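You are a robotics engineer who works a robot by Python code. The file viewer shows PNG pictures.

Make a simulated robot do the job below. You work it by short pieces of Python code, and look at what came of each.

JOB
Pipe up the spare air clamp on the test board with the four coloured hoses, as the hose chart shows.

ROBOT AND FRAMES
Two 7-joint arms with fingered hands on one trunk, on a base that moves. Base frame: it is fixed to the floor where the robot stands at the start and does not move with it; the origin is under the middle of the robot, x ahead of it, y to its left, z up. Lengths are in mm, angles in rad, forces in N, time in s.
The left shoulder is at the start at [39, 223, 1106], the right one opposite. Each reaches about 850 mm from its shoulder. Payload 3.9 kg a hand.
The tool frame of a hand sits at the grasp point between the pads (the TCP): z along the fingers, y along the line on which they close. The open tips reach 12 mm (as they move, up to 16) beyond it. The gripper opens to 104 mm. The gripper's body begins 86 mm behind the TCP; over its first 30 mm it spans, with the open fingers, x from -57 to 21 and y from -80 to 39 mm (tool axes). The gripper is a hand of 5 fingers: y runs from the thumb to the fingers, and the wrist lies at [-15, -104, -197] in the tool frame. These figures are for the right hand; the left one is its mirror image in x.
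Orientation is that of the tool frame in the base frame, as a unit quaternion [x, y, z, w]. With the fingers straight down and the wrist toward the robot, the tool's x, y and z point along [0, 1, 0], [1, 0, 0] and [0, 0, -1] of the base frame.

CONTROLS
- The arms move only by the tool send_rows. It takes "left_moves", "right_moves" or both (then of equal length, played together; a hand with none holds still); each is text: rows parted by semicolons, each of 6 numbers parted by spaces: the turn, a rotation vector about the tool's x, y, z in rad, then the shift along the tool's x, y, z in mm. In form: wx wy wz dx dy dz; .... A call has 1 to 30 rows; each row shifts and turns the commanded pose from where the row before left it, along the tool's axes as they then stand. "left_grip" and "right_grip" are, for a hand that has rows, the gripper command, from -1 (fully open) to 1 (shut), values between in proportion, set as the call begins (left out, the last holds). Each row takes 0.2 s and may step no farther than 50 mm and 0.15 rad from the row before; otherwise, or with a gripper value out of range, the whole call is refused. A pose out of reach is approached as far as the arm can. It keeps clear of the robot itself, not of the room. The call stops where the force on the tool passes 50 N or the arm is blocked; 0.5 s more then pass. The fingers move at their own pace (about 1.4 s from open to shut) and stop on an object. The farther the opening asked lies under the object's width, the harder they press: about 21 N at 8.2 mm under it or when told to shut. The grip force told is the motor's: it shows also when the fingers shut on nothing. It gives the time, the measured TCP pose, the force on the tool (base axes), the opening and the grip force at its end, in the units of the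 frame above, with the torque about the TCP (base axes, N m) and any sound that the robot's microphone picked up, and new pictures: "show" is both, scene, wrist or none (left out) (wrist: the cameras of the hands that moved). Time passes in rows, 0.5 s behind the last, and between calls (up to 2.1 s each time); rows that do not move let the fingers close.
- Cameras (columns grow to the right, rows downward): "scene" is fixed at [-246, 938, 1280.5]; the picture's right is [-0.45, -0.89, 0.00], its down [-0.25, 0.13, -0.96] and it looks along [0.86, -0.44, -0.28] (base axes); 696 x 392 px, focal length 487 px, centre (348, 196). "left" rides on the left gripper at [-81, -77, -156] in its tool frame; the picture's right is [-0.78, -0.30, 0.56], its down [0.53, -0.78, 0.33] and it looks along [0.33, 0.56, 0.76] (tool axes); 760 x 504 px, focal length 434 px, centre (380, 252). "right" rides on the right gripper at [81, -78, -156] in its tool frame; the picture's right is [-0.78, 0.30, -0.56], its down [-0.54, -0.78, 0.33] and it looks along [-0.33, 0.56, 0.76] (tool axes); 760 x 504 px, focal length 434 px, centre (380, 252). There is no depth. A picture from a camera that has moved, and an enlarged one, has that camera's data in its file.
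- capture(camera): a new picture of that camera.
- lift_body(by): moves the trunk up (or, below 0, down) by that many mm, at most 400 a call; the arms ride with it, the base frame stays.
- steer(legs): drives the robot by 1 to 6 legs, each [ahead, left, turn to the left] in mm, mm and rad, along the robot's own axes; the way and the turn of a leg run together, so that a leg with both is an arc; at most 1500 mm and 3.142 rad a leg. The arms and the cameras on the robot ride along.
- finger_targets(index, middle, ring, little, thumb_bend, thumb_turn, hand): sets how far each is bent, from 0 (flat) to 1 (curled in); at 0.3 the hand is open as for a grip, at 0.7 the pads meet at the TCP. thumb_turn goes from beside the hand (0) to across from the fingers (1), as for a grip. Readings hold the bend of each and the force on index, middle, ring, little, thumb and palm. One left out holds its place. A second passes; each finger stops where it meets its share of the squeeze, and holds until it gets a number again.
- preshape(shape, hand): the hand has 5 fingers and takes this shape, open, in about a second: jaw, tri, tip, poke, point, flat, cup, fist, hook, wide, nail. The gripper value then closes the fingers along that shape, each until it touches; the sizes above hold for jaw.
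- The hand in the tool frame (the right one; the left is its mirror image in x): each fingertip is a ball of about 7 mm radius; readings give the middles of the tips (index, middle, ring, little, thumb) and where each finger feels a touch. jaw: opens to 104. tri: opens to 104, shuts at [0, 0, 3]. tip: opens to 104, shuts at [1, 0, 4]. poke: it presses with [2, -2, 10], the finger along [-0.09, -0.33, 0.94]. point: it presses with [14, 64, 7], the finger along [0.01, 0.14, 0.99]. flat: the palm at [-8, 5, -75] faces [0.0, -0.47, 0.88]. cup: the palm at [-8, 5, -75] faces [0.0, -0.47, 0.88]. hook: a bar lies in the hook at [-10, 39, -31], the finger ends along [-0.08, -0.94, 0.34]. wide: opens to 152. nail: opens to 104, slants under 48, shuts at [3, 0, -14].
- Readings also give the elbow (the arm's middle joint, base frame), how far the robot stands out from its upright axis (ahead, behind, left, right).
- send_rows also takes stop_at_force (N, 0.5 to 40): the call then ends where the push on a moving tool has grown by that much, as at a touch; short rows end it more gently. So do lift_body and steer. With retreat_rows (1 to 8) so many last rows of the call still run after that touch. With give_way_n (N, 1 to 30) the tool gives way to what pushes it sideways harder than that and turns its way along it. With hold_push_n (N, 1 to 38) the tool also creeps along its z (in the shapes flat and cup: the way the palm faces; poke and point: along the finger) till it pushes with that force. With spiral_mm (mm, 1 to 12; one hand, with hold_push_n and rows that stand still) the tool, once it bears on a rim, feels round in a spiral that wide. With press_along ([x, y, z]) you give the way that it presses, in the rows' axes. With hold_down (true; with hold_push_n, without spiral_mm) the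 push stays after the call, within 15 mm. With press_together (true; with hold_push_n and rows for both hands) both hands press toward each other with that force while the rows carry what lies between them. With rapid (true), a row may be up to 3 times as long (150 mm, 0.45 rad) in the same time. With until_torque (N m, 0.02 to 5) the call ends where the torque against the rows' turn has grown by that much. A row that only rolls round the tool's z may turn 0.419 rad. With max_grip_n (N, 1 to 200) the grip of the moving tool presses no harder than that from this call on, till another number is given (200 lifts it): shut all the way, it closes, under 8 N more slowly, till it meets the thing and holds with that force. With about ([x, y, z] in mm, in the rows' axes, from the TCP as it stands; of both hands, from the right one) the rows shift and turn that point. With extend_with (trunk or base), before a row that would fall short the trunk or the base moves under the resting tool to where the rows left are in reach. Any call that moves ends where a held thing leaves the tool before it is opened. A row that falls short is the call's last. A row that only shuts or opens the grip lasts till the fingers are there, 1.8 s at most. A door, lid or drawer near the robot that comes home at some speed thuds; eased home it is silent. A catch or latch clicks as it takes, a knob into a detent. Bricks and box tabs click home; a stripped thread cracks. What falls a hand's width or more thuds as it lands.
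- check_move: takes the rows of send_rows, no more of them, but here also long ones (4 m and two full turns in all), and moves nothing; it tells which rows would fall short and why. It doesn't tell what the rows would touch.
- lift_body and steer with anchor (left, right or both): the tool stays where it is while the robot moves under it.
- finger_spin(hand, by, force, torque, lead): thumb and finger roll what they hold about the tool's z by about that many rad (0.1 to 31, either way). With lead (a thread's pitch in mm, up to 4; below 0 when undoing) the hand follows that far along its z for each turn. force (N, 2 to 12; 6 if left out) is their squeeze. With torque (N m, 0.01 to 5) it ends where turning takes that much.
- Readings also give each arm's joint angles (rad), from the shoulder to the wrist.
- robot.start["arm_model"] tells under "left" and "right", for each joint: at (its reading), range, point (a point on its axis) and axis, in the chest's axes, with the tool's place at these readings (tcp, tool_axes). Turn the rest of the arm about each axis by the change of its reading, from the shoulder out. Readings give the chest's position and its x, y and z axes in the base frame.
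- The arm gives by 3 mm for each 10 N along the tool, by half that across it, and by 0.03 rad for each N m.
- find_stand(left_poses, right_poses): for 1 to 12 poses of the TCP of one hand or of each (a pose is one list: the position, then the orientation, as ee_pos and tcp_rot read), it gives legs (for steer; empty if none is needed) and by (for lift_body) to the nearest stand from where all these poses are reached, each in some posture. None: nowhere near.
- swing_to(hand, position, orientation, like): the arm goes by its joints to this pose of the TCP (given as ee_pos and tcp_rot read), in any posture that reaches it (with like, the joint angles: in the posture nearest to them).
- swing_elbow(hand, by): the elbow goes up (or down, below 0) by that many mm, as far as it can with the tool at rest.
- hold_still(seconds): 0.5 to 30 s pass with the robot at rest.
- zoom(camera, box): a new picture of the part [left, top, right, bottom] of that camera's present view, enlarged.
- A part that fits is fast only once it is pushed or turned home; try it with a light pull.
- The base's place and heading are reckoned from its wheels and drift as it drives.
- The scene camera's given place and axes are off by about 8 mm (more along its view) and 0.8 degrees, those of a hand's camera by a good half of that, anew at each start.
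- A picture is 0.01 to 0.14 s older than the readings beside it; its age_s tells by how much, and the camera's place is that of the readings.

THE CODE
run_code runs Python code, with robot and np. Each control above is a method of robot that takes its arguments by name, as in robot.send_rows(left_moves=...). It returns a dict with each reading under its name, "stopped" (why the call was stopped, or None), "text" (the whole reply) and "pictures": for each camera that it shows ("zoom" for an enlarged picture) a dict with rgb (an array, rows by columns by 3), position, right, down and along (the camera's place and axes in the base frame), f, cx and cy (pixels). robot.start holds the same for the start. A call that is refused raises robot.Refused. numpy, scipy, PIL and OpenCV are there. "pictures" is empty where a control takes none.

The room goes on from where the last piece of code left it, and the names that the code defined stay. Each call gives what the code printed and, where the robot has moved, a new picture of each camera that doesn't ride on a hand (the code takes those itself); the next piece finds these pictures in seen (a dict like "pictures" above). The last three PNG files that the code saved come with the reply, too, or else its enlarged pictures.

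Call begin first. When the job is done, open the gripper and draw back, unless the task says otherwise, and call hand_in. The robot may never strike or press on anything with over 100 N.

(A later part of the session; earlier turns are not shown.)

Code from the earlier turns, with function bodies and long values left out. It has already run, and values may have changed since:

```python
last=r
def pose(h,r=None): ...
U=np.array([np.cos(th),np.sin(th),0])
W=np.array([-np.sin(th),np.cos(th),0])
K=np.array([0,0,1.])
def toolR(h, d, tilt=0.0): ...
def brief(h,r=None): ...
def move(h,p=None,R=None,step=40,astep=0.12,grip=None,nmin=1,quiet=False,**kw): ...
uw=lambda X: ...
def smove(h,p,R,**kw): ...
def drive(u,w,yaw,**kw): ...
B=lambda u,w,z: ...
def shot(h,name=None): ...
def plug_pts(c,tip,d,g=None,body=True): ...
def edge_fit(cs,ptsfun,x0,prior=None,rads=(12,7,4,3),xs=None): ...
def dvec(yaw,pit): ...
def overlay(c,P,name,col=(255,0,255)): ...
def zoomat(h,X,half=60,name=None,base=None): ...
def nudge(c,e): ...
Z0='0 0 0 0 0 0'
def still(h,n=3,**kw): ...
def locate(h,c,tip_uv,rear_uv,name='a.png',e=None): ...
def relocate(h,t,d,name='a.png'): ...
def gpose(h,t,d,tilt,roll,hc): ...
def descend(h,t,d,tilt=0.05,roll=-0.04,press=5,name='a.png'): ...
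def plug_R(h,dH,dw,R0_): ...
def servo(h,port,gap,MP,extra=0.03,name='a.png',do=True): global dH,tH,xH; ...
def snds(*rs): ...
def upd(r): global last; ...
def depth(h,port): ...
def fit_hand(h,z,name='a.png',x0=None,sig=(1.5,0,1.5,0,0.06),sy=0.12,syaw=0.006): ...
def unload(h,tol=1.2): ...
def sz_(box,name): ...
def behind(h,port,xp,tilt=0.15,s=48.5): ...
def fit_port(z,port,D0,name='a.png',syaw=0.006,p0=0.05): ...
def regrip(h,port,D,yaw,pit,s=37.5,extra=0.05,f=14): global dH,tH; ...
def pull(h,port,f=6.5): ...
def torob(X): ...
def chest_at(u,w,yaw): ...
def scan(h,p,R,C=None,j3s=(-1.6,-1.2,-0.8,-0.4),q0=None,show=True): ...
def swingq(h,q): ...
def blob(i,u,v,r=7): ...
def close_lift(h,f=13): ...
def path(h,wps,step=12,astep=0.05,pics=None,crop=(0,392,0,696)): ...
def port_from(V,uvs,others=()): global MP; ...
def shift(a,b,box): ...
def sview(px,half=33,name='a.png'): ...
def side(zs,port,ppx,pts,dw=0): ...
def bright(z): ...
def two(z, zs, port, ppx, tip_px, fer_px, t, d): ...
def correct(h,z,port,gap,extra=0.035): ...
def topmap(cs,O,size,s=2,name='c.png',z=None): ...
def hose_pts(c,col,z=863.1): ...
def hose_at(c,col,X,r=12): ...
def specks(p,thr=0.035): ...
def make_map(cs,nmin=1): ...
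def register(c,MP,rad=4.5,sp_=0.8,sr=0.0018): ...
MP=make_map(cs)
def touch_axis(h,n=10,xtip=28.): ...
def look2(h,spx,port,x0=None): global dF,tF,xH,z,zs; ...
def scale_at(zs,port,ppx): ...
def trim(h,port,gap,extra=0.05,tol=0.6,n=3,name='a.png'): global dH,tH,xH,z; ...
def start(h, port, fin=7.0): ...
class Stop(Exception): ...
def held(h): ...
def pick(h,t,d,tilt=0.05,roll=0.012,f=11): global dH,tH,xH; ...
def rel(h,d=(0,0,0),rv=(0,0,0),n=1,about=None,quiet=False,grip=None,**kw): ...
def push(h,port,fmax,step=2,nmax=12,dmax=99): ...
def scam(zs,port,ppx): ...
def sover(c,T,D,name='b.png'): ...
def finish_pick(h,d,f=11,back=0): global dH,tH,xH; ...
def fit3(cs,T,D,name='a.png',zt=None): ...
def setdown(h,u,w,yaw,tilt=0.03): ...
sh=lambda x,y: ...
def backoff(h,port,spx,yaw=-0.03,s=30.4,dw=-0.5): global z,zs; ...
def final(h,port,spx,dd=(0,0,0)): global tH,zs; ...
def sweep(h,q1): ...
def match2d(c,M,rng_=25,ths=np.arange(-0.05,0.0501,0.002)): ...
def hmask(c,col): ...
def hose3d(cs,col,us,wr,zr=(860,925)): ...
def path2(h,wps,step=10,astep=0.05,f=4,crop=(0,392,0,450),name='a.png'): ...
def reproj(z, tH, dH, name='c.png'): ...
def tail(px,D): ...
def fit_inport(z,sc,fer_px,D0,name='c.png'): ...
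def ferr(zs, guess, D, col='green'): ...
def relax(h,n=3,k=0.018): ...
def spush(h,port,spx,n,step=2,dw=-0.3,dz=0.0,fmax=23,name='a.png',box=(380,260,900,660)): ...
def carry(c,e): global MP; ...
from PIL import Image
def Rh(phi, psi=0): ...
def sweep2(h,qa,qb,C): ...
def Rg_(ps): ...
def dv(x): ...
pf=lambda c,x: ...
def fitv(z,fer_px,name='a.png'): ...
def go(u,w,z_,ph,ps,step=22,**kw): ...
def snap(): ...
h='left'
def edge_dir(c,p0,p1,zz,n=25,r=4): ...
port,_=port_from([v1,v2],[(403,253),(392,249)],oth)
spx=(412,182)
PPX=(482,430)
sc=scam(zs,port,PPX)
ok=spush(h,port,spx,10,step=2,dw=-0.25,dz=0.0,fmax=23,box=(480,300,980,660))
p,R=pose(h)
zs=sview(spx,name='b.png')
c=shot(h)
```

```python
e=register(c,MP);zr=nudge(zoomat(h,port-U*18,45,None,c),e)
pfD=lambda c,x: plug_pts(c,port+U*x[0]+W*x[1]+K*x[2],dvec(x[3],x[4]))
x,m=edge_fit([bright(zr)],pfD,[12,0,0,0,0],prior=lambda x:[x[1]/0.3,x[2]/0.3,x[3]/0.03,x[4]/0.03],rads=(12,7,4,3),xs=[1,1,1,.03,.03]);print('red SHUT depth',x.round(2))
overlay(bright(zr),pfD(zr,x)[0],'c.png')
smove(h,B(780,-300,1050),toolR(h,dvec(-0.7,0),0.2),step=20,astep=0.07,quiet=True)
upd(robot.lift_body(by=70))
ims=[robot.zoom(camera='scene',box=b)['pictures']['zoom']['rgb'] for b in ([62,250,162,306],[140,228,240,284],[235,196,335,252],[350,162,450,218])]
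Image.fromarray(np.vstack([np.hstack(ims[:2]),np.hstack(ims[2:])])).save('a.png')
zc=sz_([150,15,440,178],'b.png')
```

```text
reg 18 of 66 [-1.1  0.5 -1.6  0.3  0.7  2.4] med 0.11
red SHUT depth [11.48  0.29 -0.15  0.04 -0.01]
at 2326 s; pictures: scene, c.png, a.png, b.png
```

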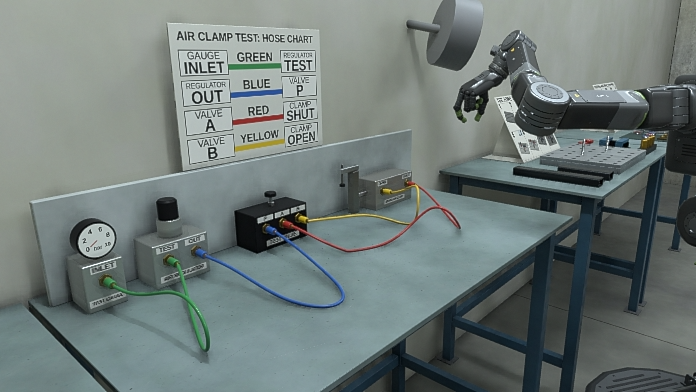

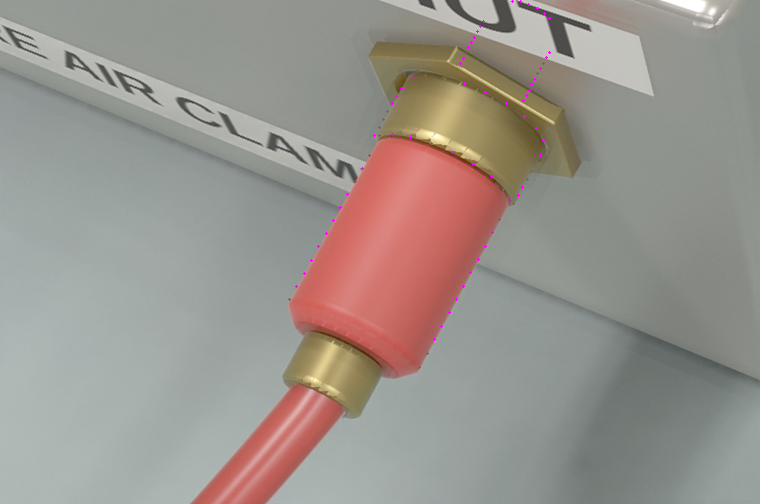

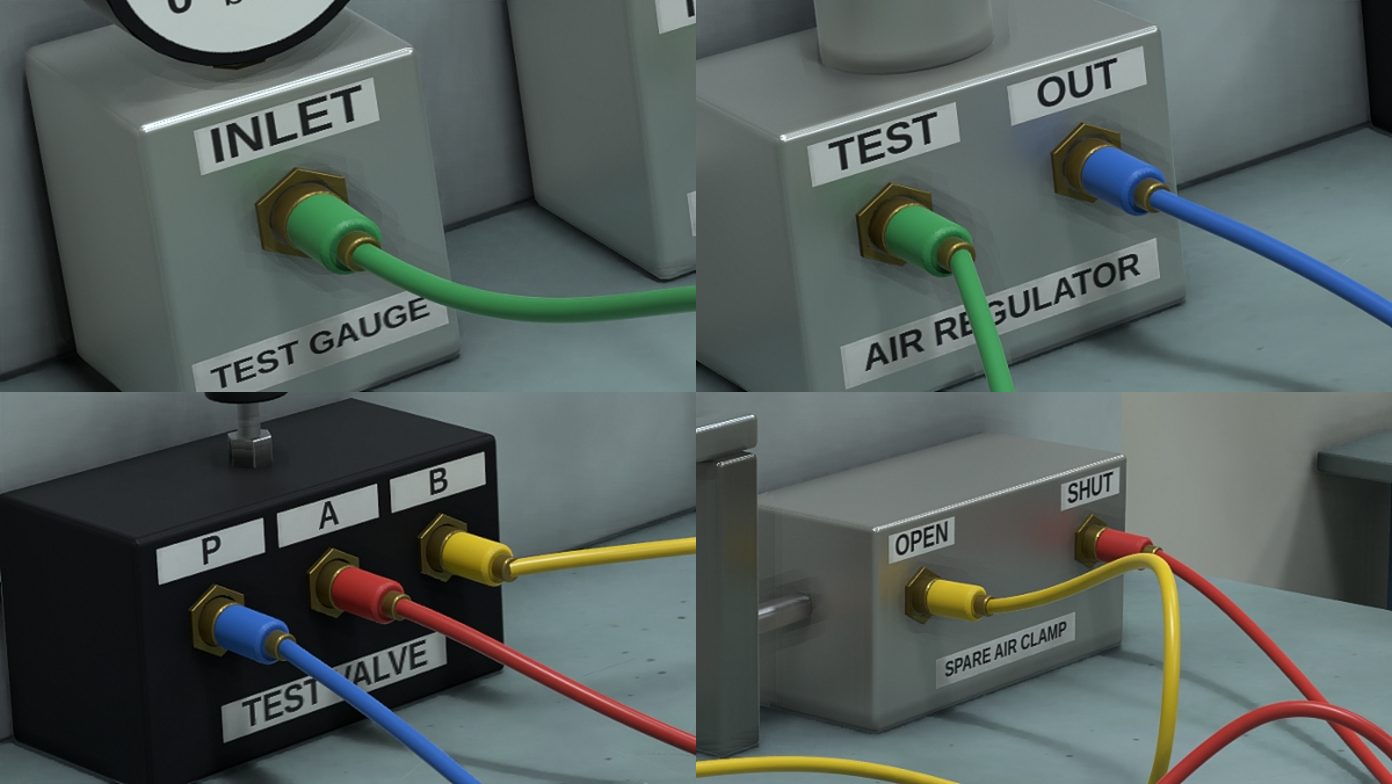

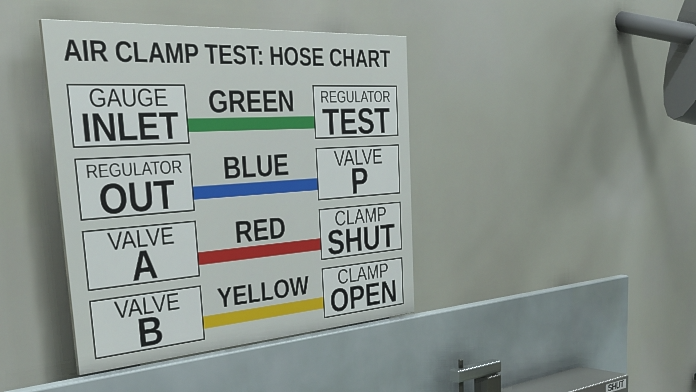

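```python
pO=port+W*118.9
outs=[]
for pt,sp_,pp in ((pO,(388,190),(480,426)),(port,(412,182),(482,430))):
    zs=sview(sp_,name=None);sc=scam(zs,pt,pp);sover(sc,pt+U*12,U,'t.png');outs.append(np.array(Image.open('t.png').crop((380,300,820,560)).resize((880,520),Image.BICUBIC)))
Image.fromarray(np.hstack(outs)).save('a.png')
import os;os.remove('t.png')
r=smove(h,B(850,-185,1010),toolR(h,dvec(-0.5,0),0.2),step=20,astep=0.07,quiet=True)
upd(robot.hold_still(seconds=0.8));c=shot(h);e=register(c,MP);ims=[]
for pt in (pO,port):
    zr=nudge(zoomat(h,pt-U*18,45,None,c),e)
    pfD=lambda c,x: plug_pts(c,pt+U*x[0]+W*x[1]+K*x[2],dvec(x[3],x[4]))
    x,m=edge_fit([bright(zr)],pfD,[12,0,0,0,0],prior=lambda x:[x[1]/0.3,x[2]/0.3,x[3]/0.03,x[4]/0.03],rads=(12,7,4,3),xs=[1,1,1,.03,.03]);print('depth',x.round(2))
    ims.append(np.array(overlay(bright(zr),pfD(zr,x)[0],None)))
Image.fromarray(np.hstack(ims)).save('b.png')
```

```text
ferrule px [706. 478.] tip px [403. 409.]
ferrule px [704. 476.] tip px [406. 415.]
reg 15 of 73 [ 1.   0.  -0.4  0.4 -0.7 -0.1] med 0.15
depth [11.53  0.17  0.03  0.02 -0.04]
depth [11.11  0.25 -0.28  0.03 -0.04]
at 2329 s; pictures: scene, a.png, b.png
```

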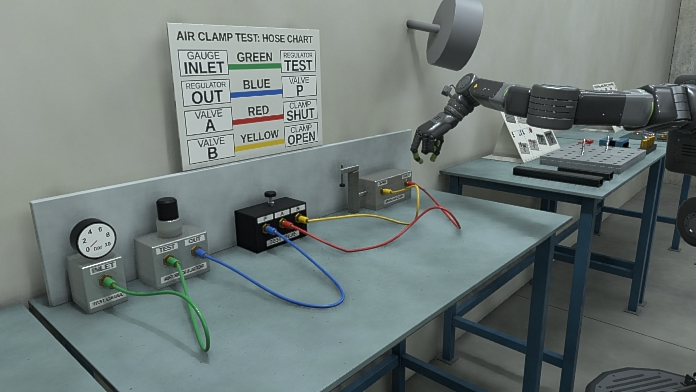

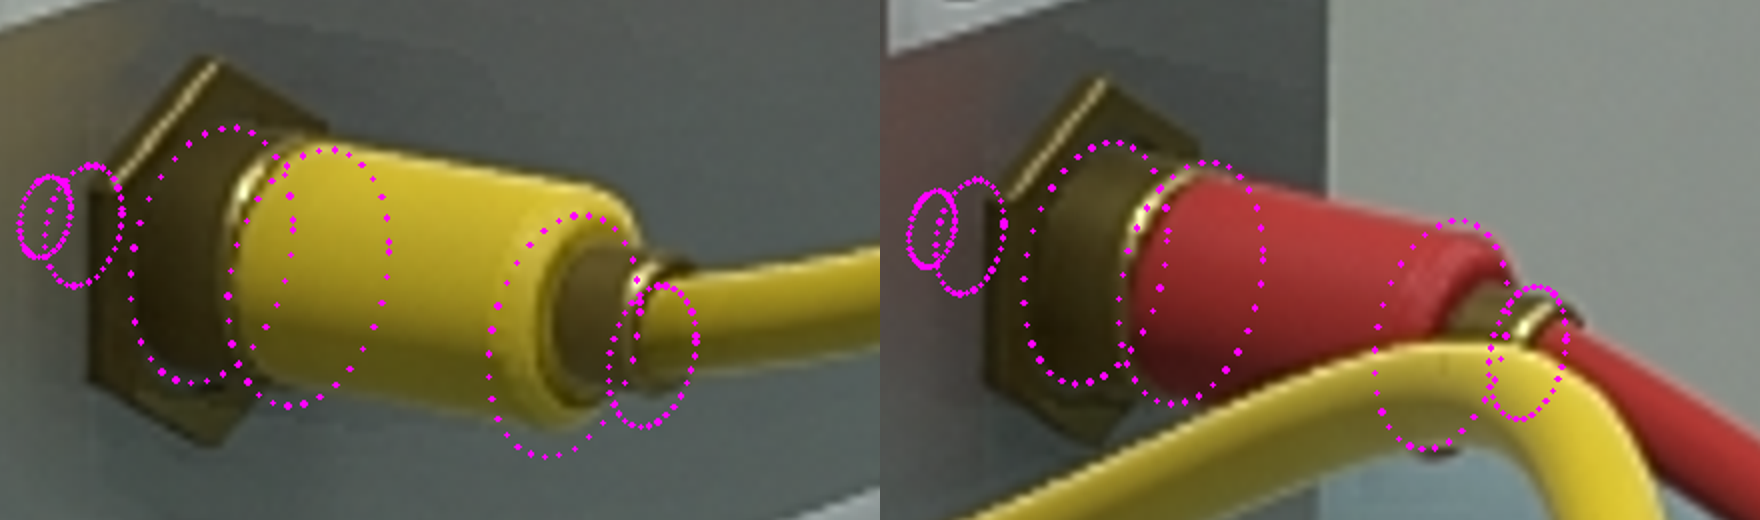

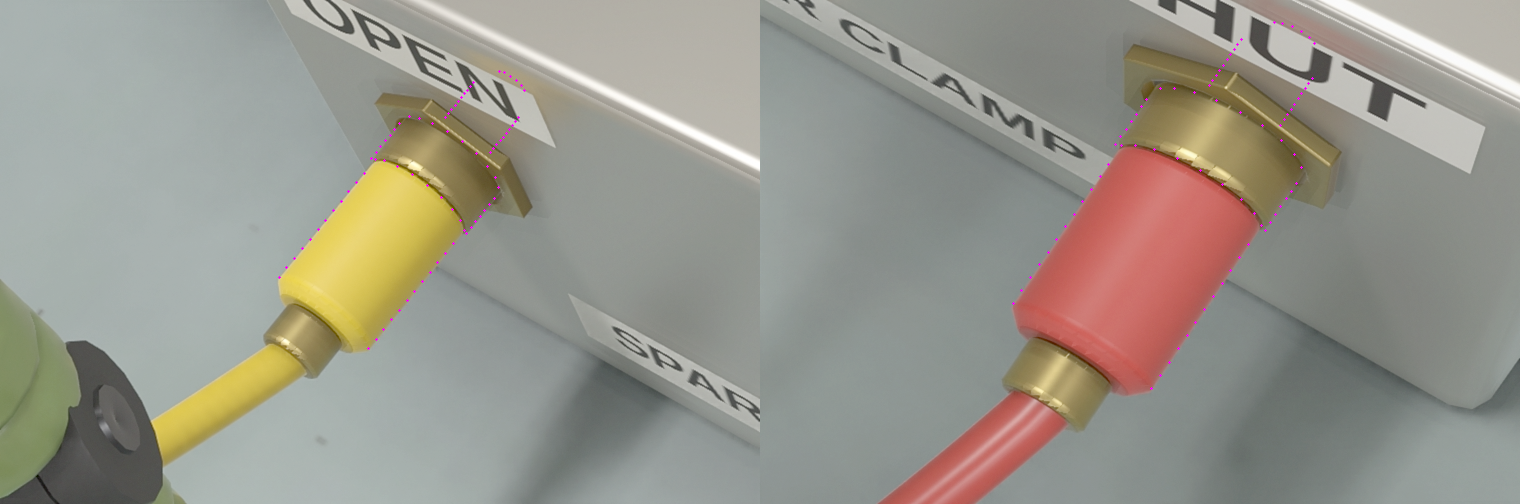

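```python
smove(h,B(770,-310,1110),toolR(h,dvec(-0.7,0),0.25),step=20,astep=0.07,quiet=True)
drive(-60,-500,-0.565)
r=upd(robot.send_rows(left_moves=Z0+';'+Z0,right_moves=Z0+';'+Z0,left_grip=-1,right_grip=-1))
r=upd(robot.hold_still(seconds=8));print(r['text'][:200]);print(uw(pose('left')[0]),uw(pose('right')[0]),last['left_gripper_width'],last['right_gripper_width'],snds(r))
ims=[robot.zoom(camera='scene',box=b)['pictures']['zoom']['rgb'] for b in ([62,250,162,306],[140,228,240,284],[235,196,335,252],[350,162,450,218])]
Image.fromarray(np.vstack([np.hstack(ims[:2]),np.hstack(ims[2:])])).save('a.png')
s0=robot.start['pictures']['scene']['rgb'];s1=robot.capture(camera='scene')['pictures']['scene']['rgb']
Image.fromarray(np.hstack([s0,s1])).save('b.png')
```

```text
base [ -58. -499.    0.] -0.573 None [367.0, 380.0, 617.0, 510.0]
time: 2348.2
left_ee_pos: [573.8, -31.9, 1110.3]
left_tcp_rot: [0.164, 0.979, -0.022, 0.123]
left_force: [-0.5, 0.7, 0.0]
left_mean force: [-0.03, -0.04, 0.07]
left_wrist_torque: [0.02, -0.04, 0.0]
le
[ 524.893 -233.991 1110.3  ] [  -0.428 -958.589  571.6  ] 97.2 96.3 []
at 2350 s; pictures: scene, a.png, b.png
```

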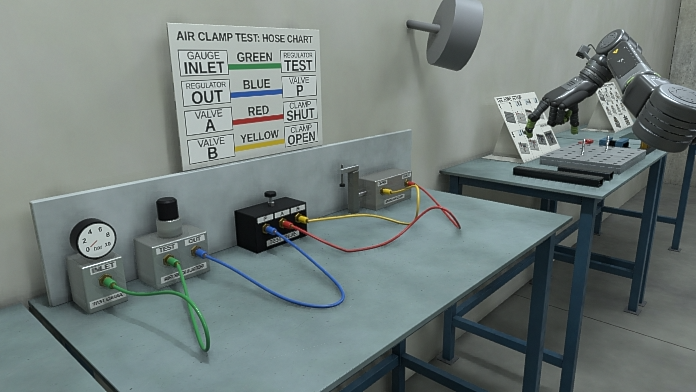

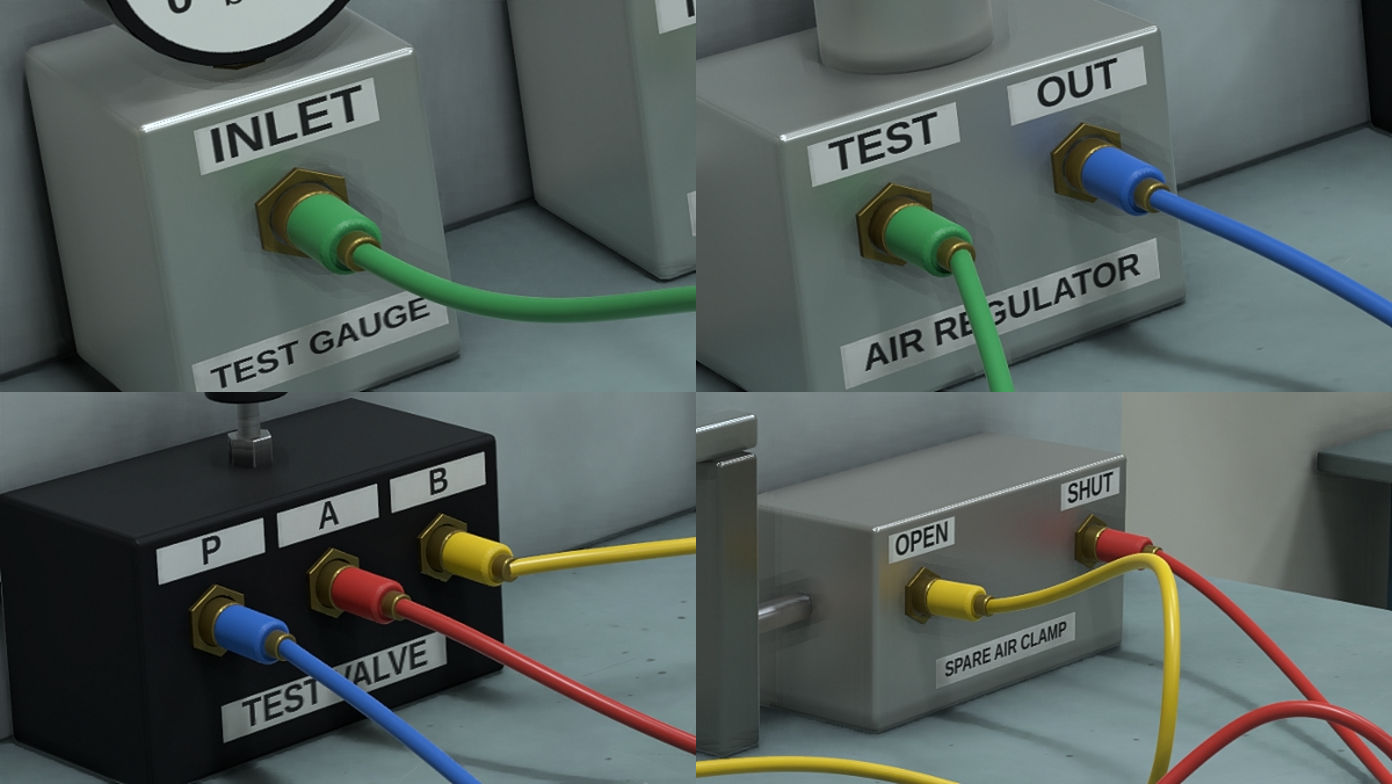

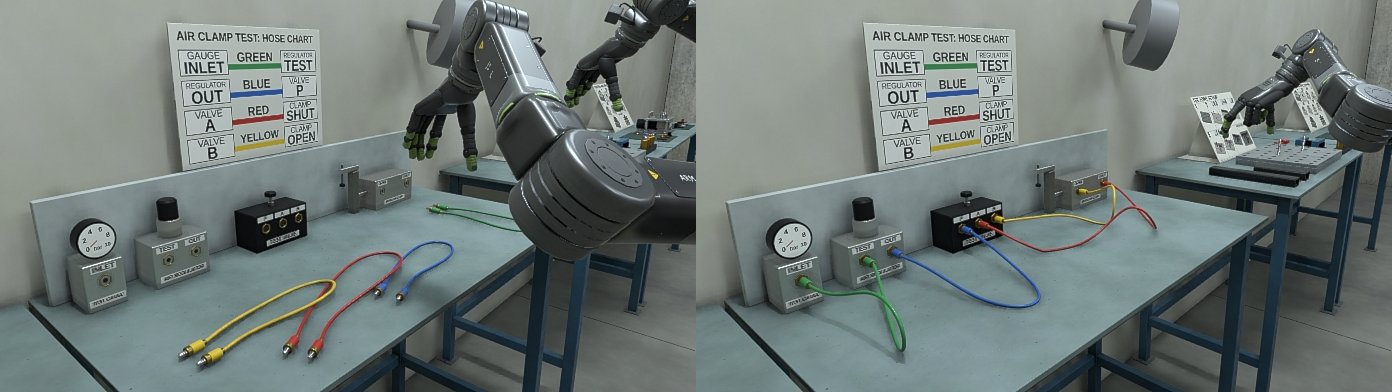

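Request:
hand_in()

```text
Handed in.
```

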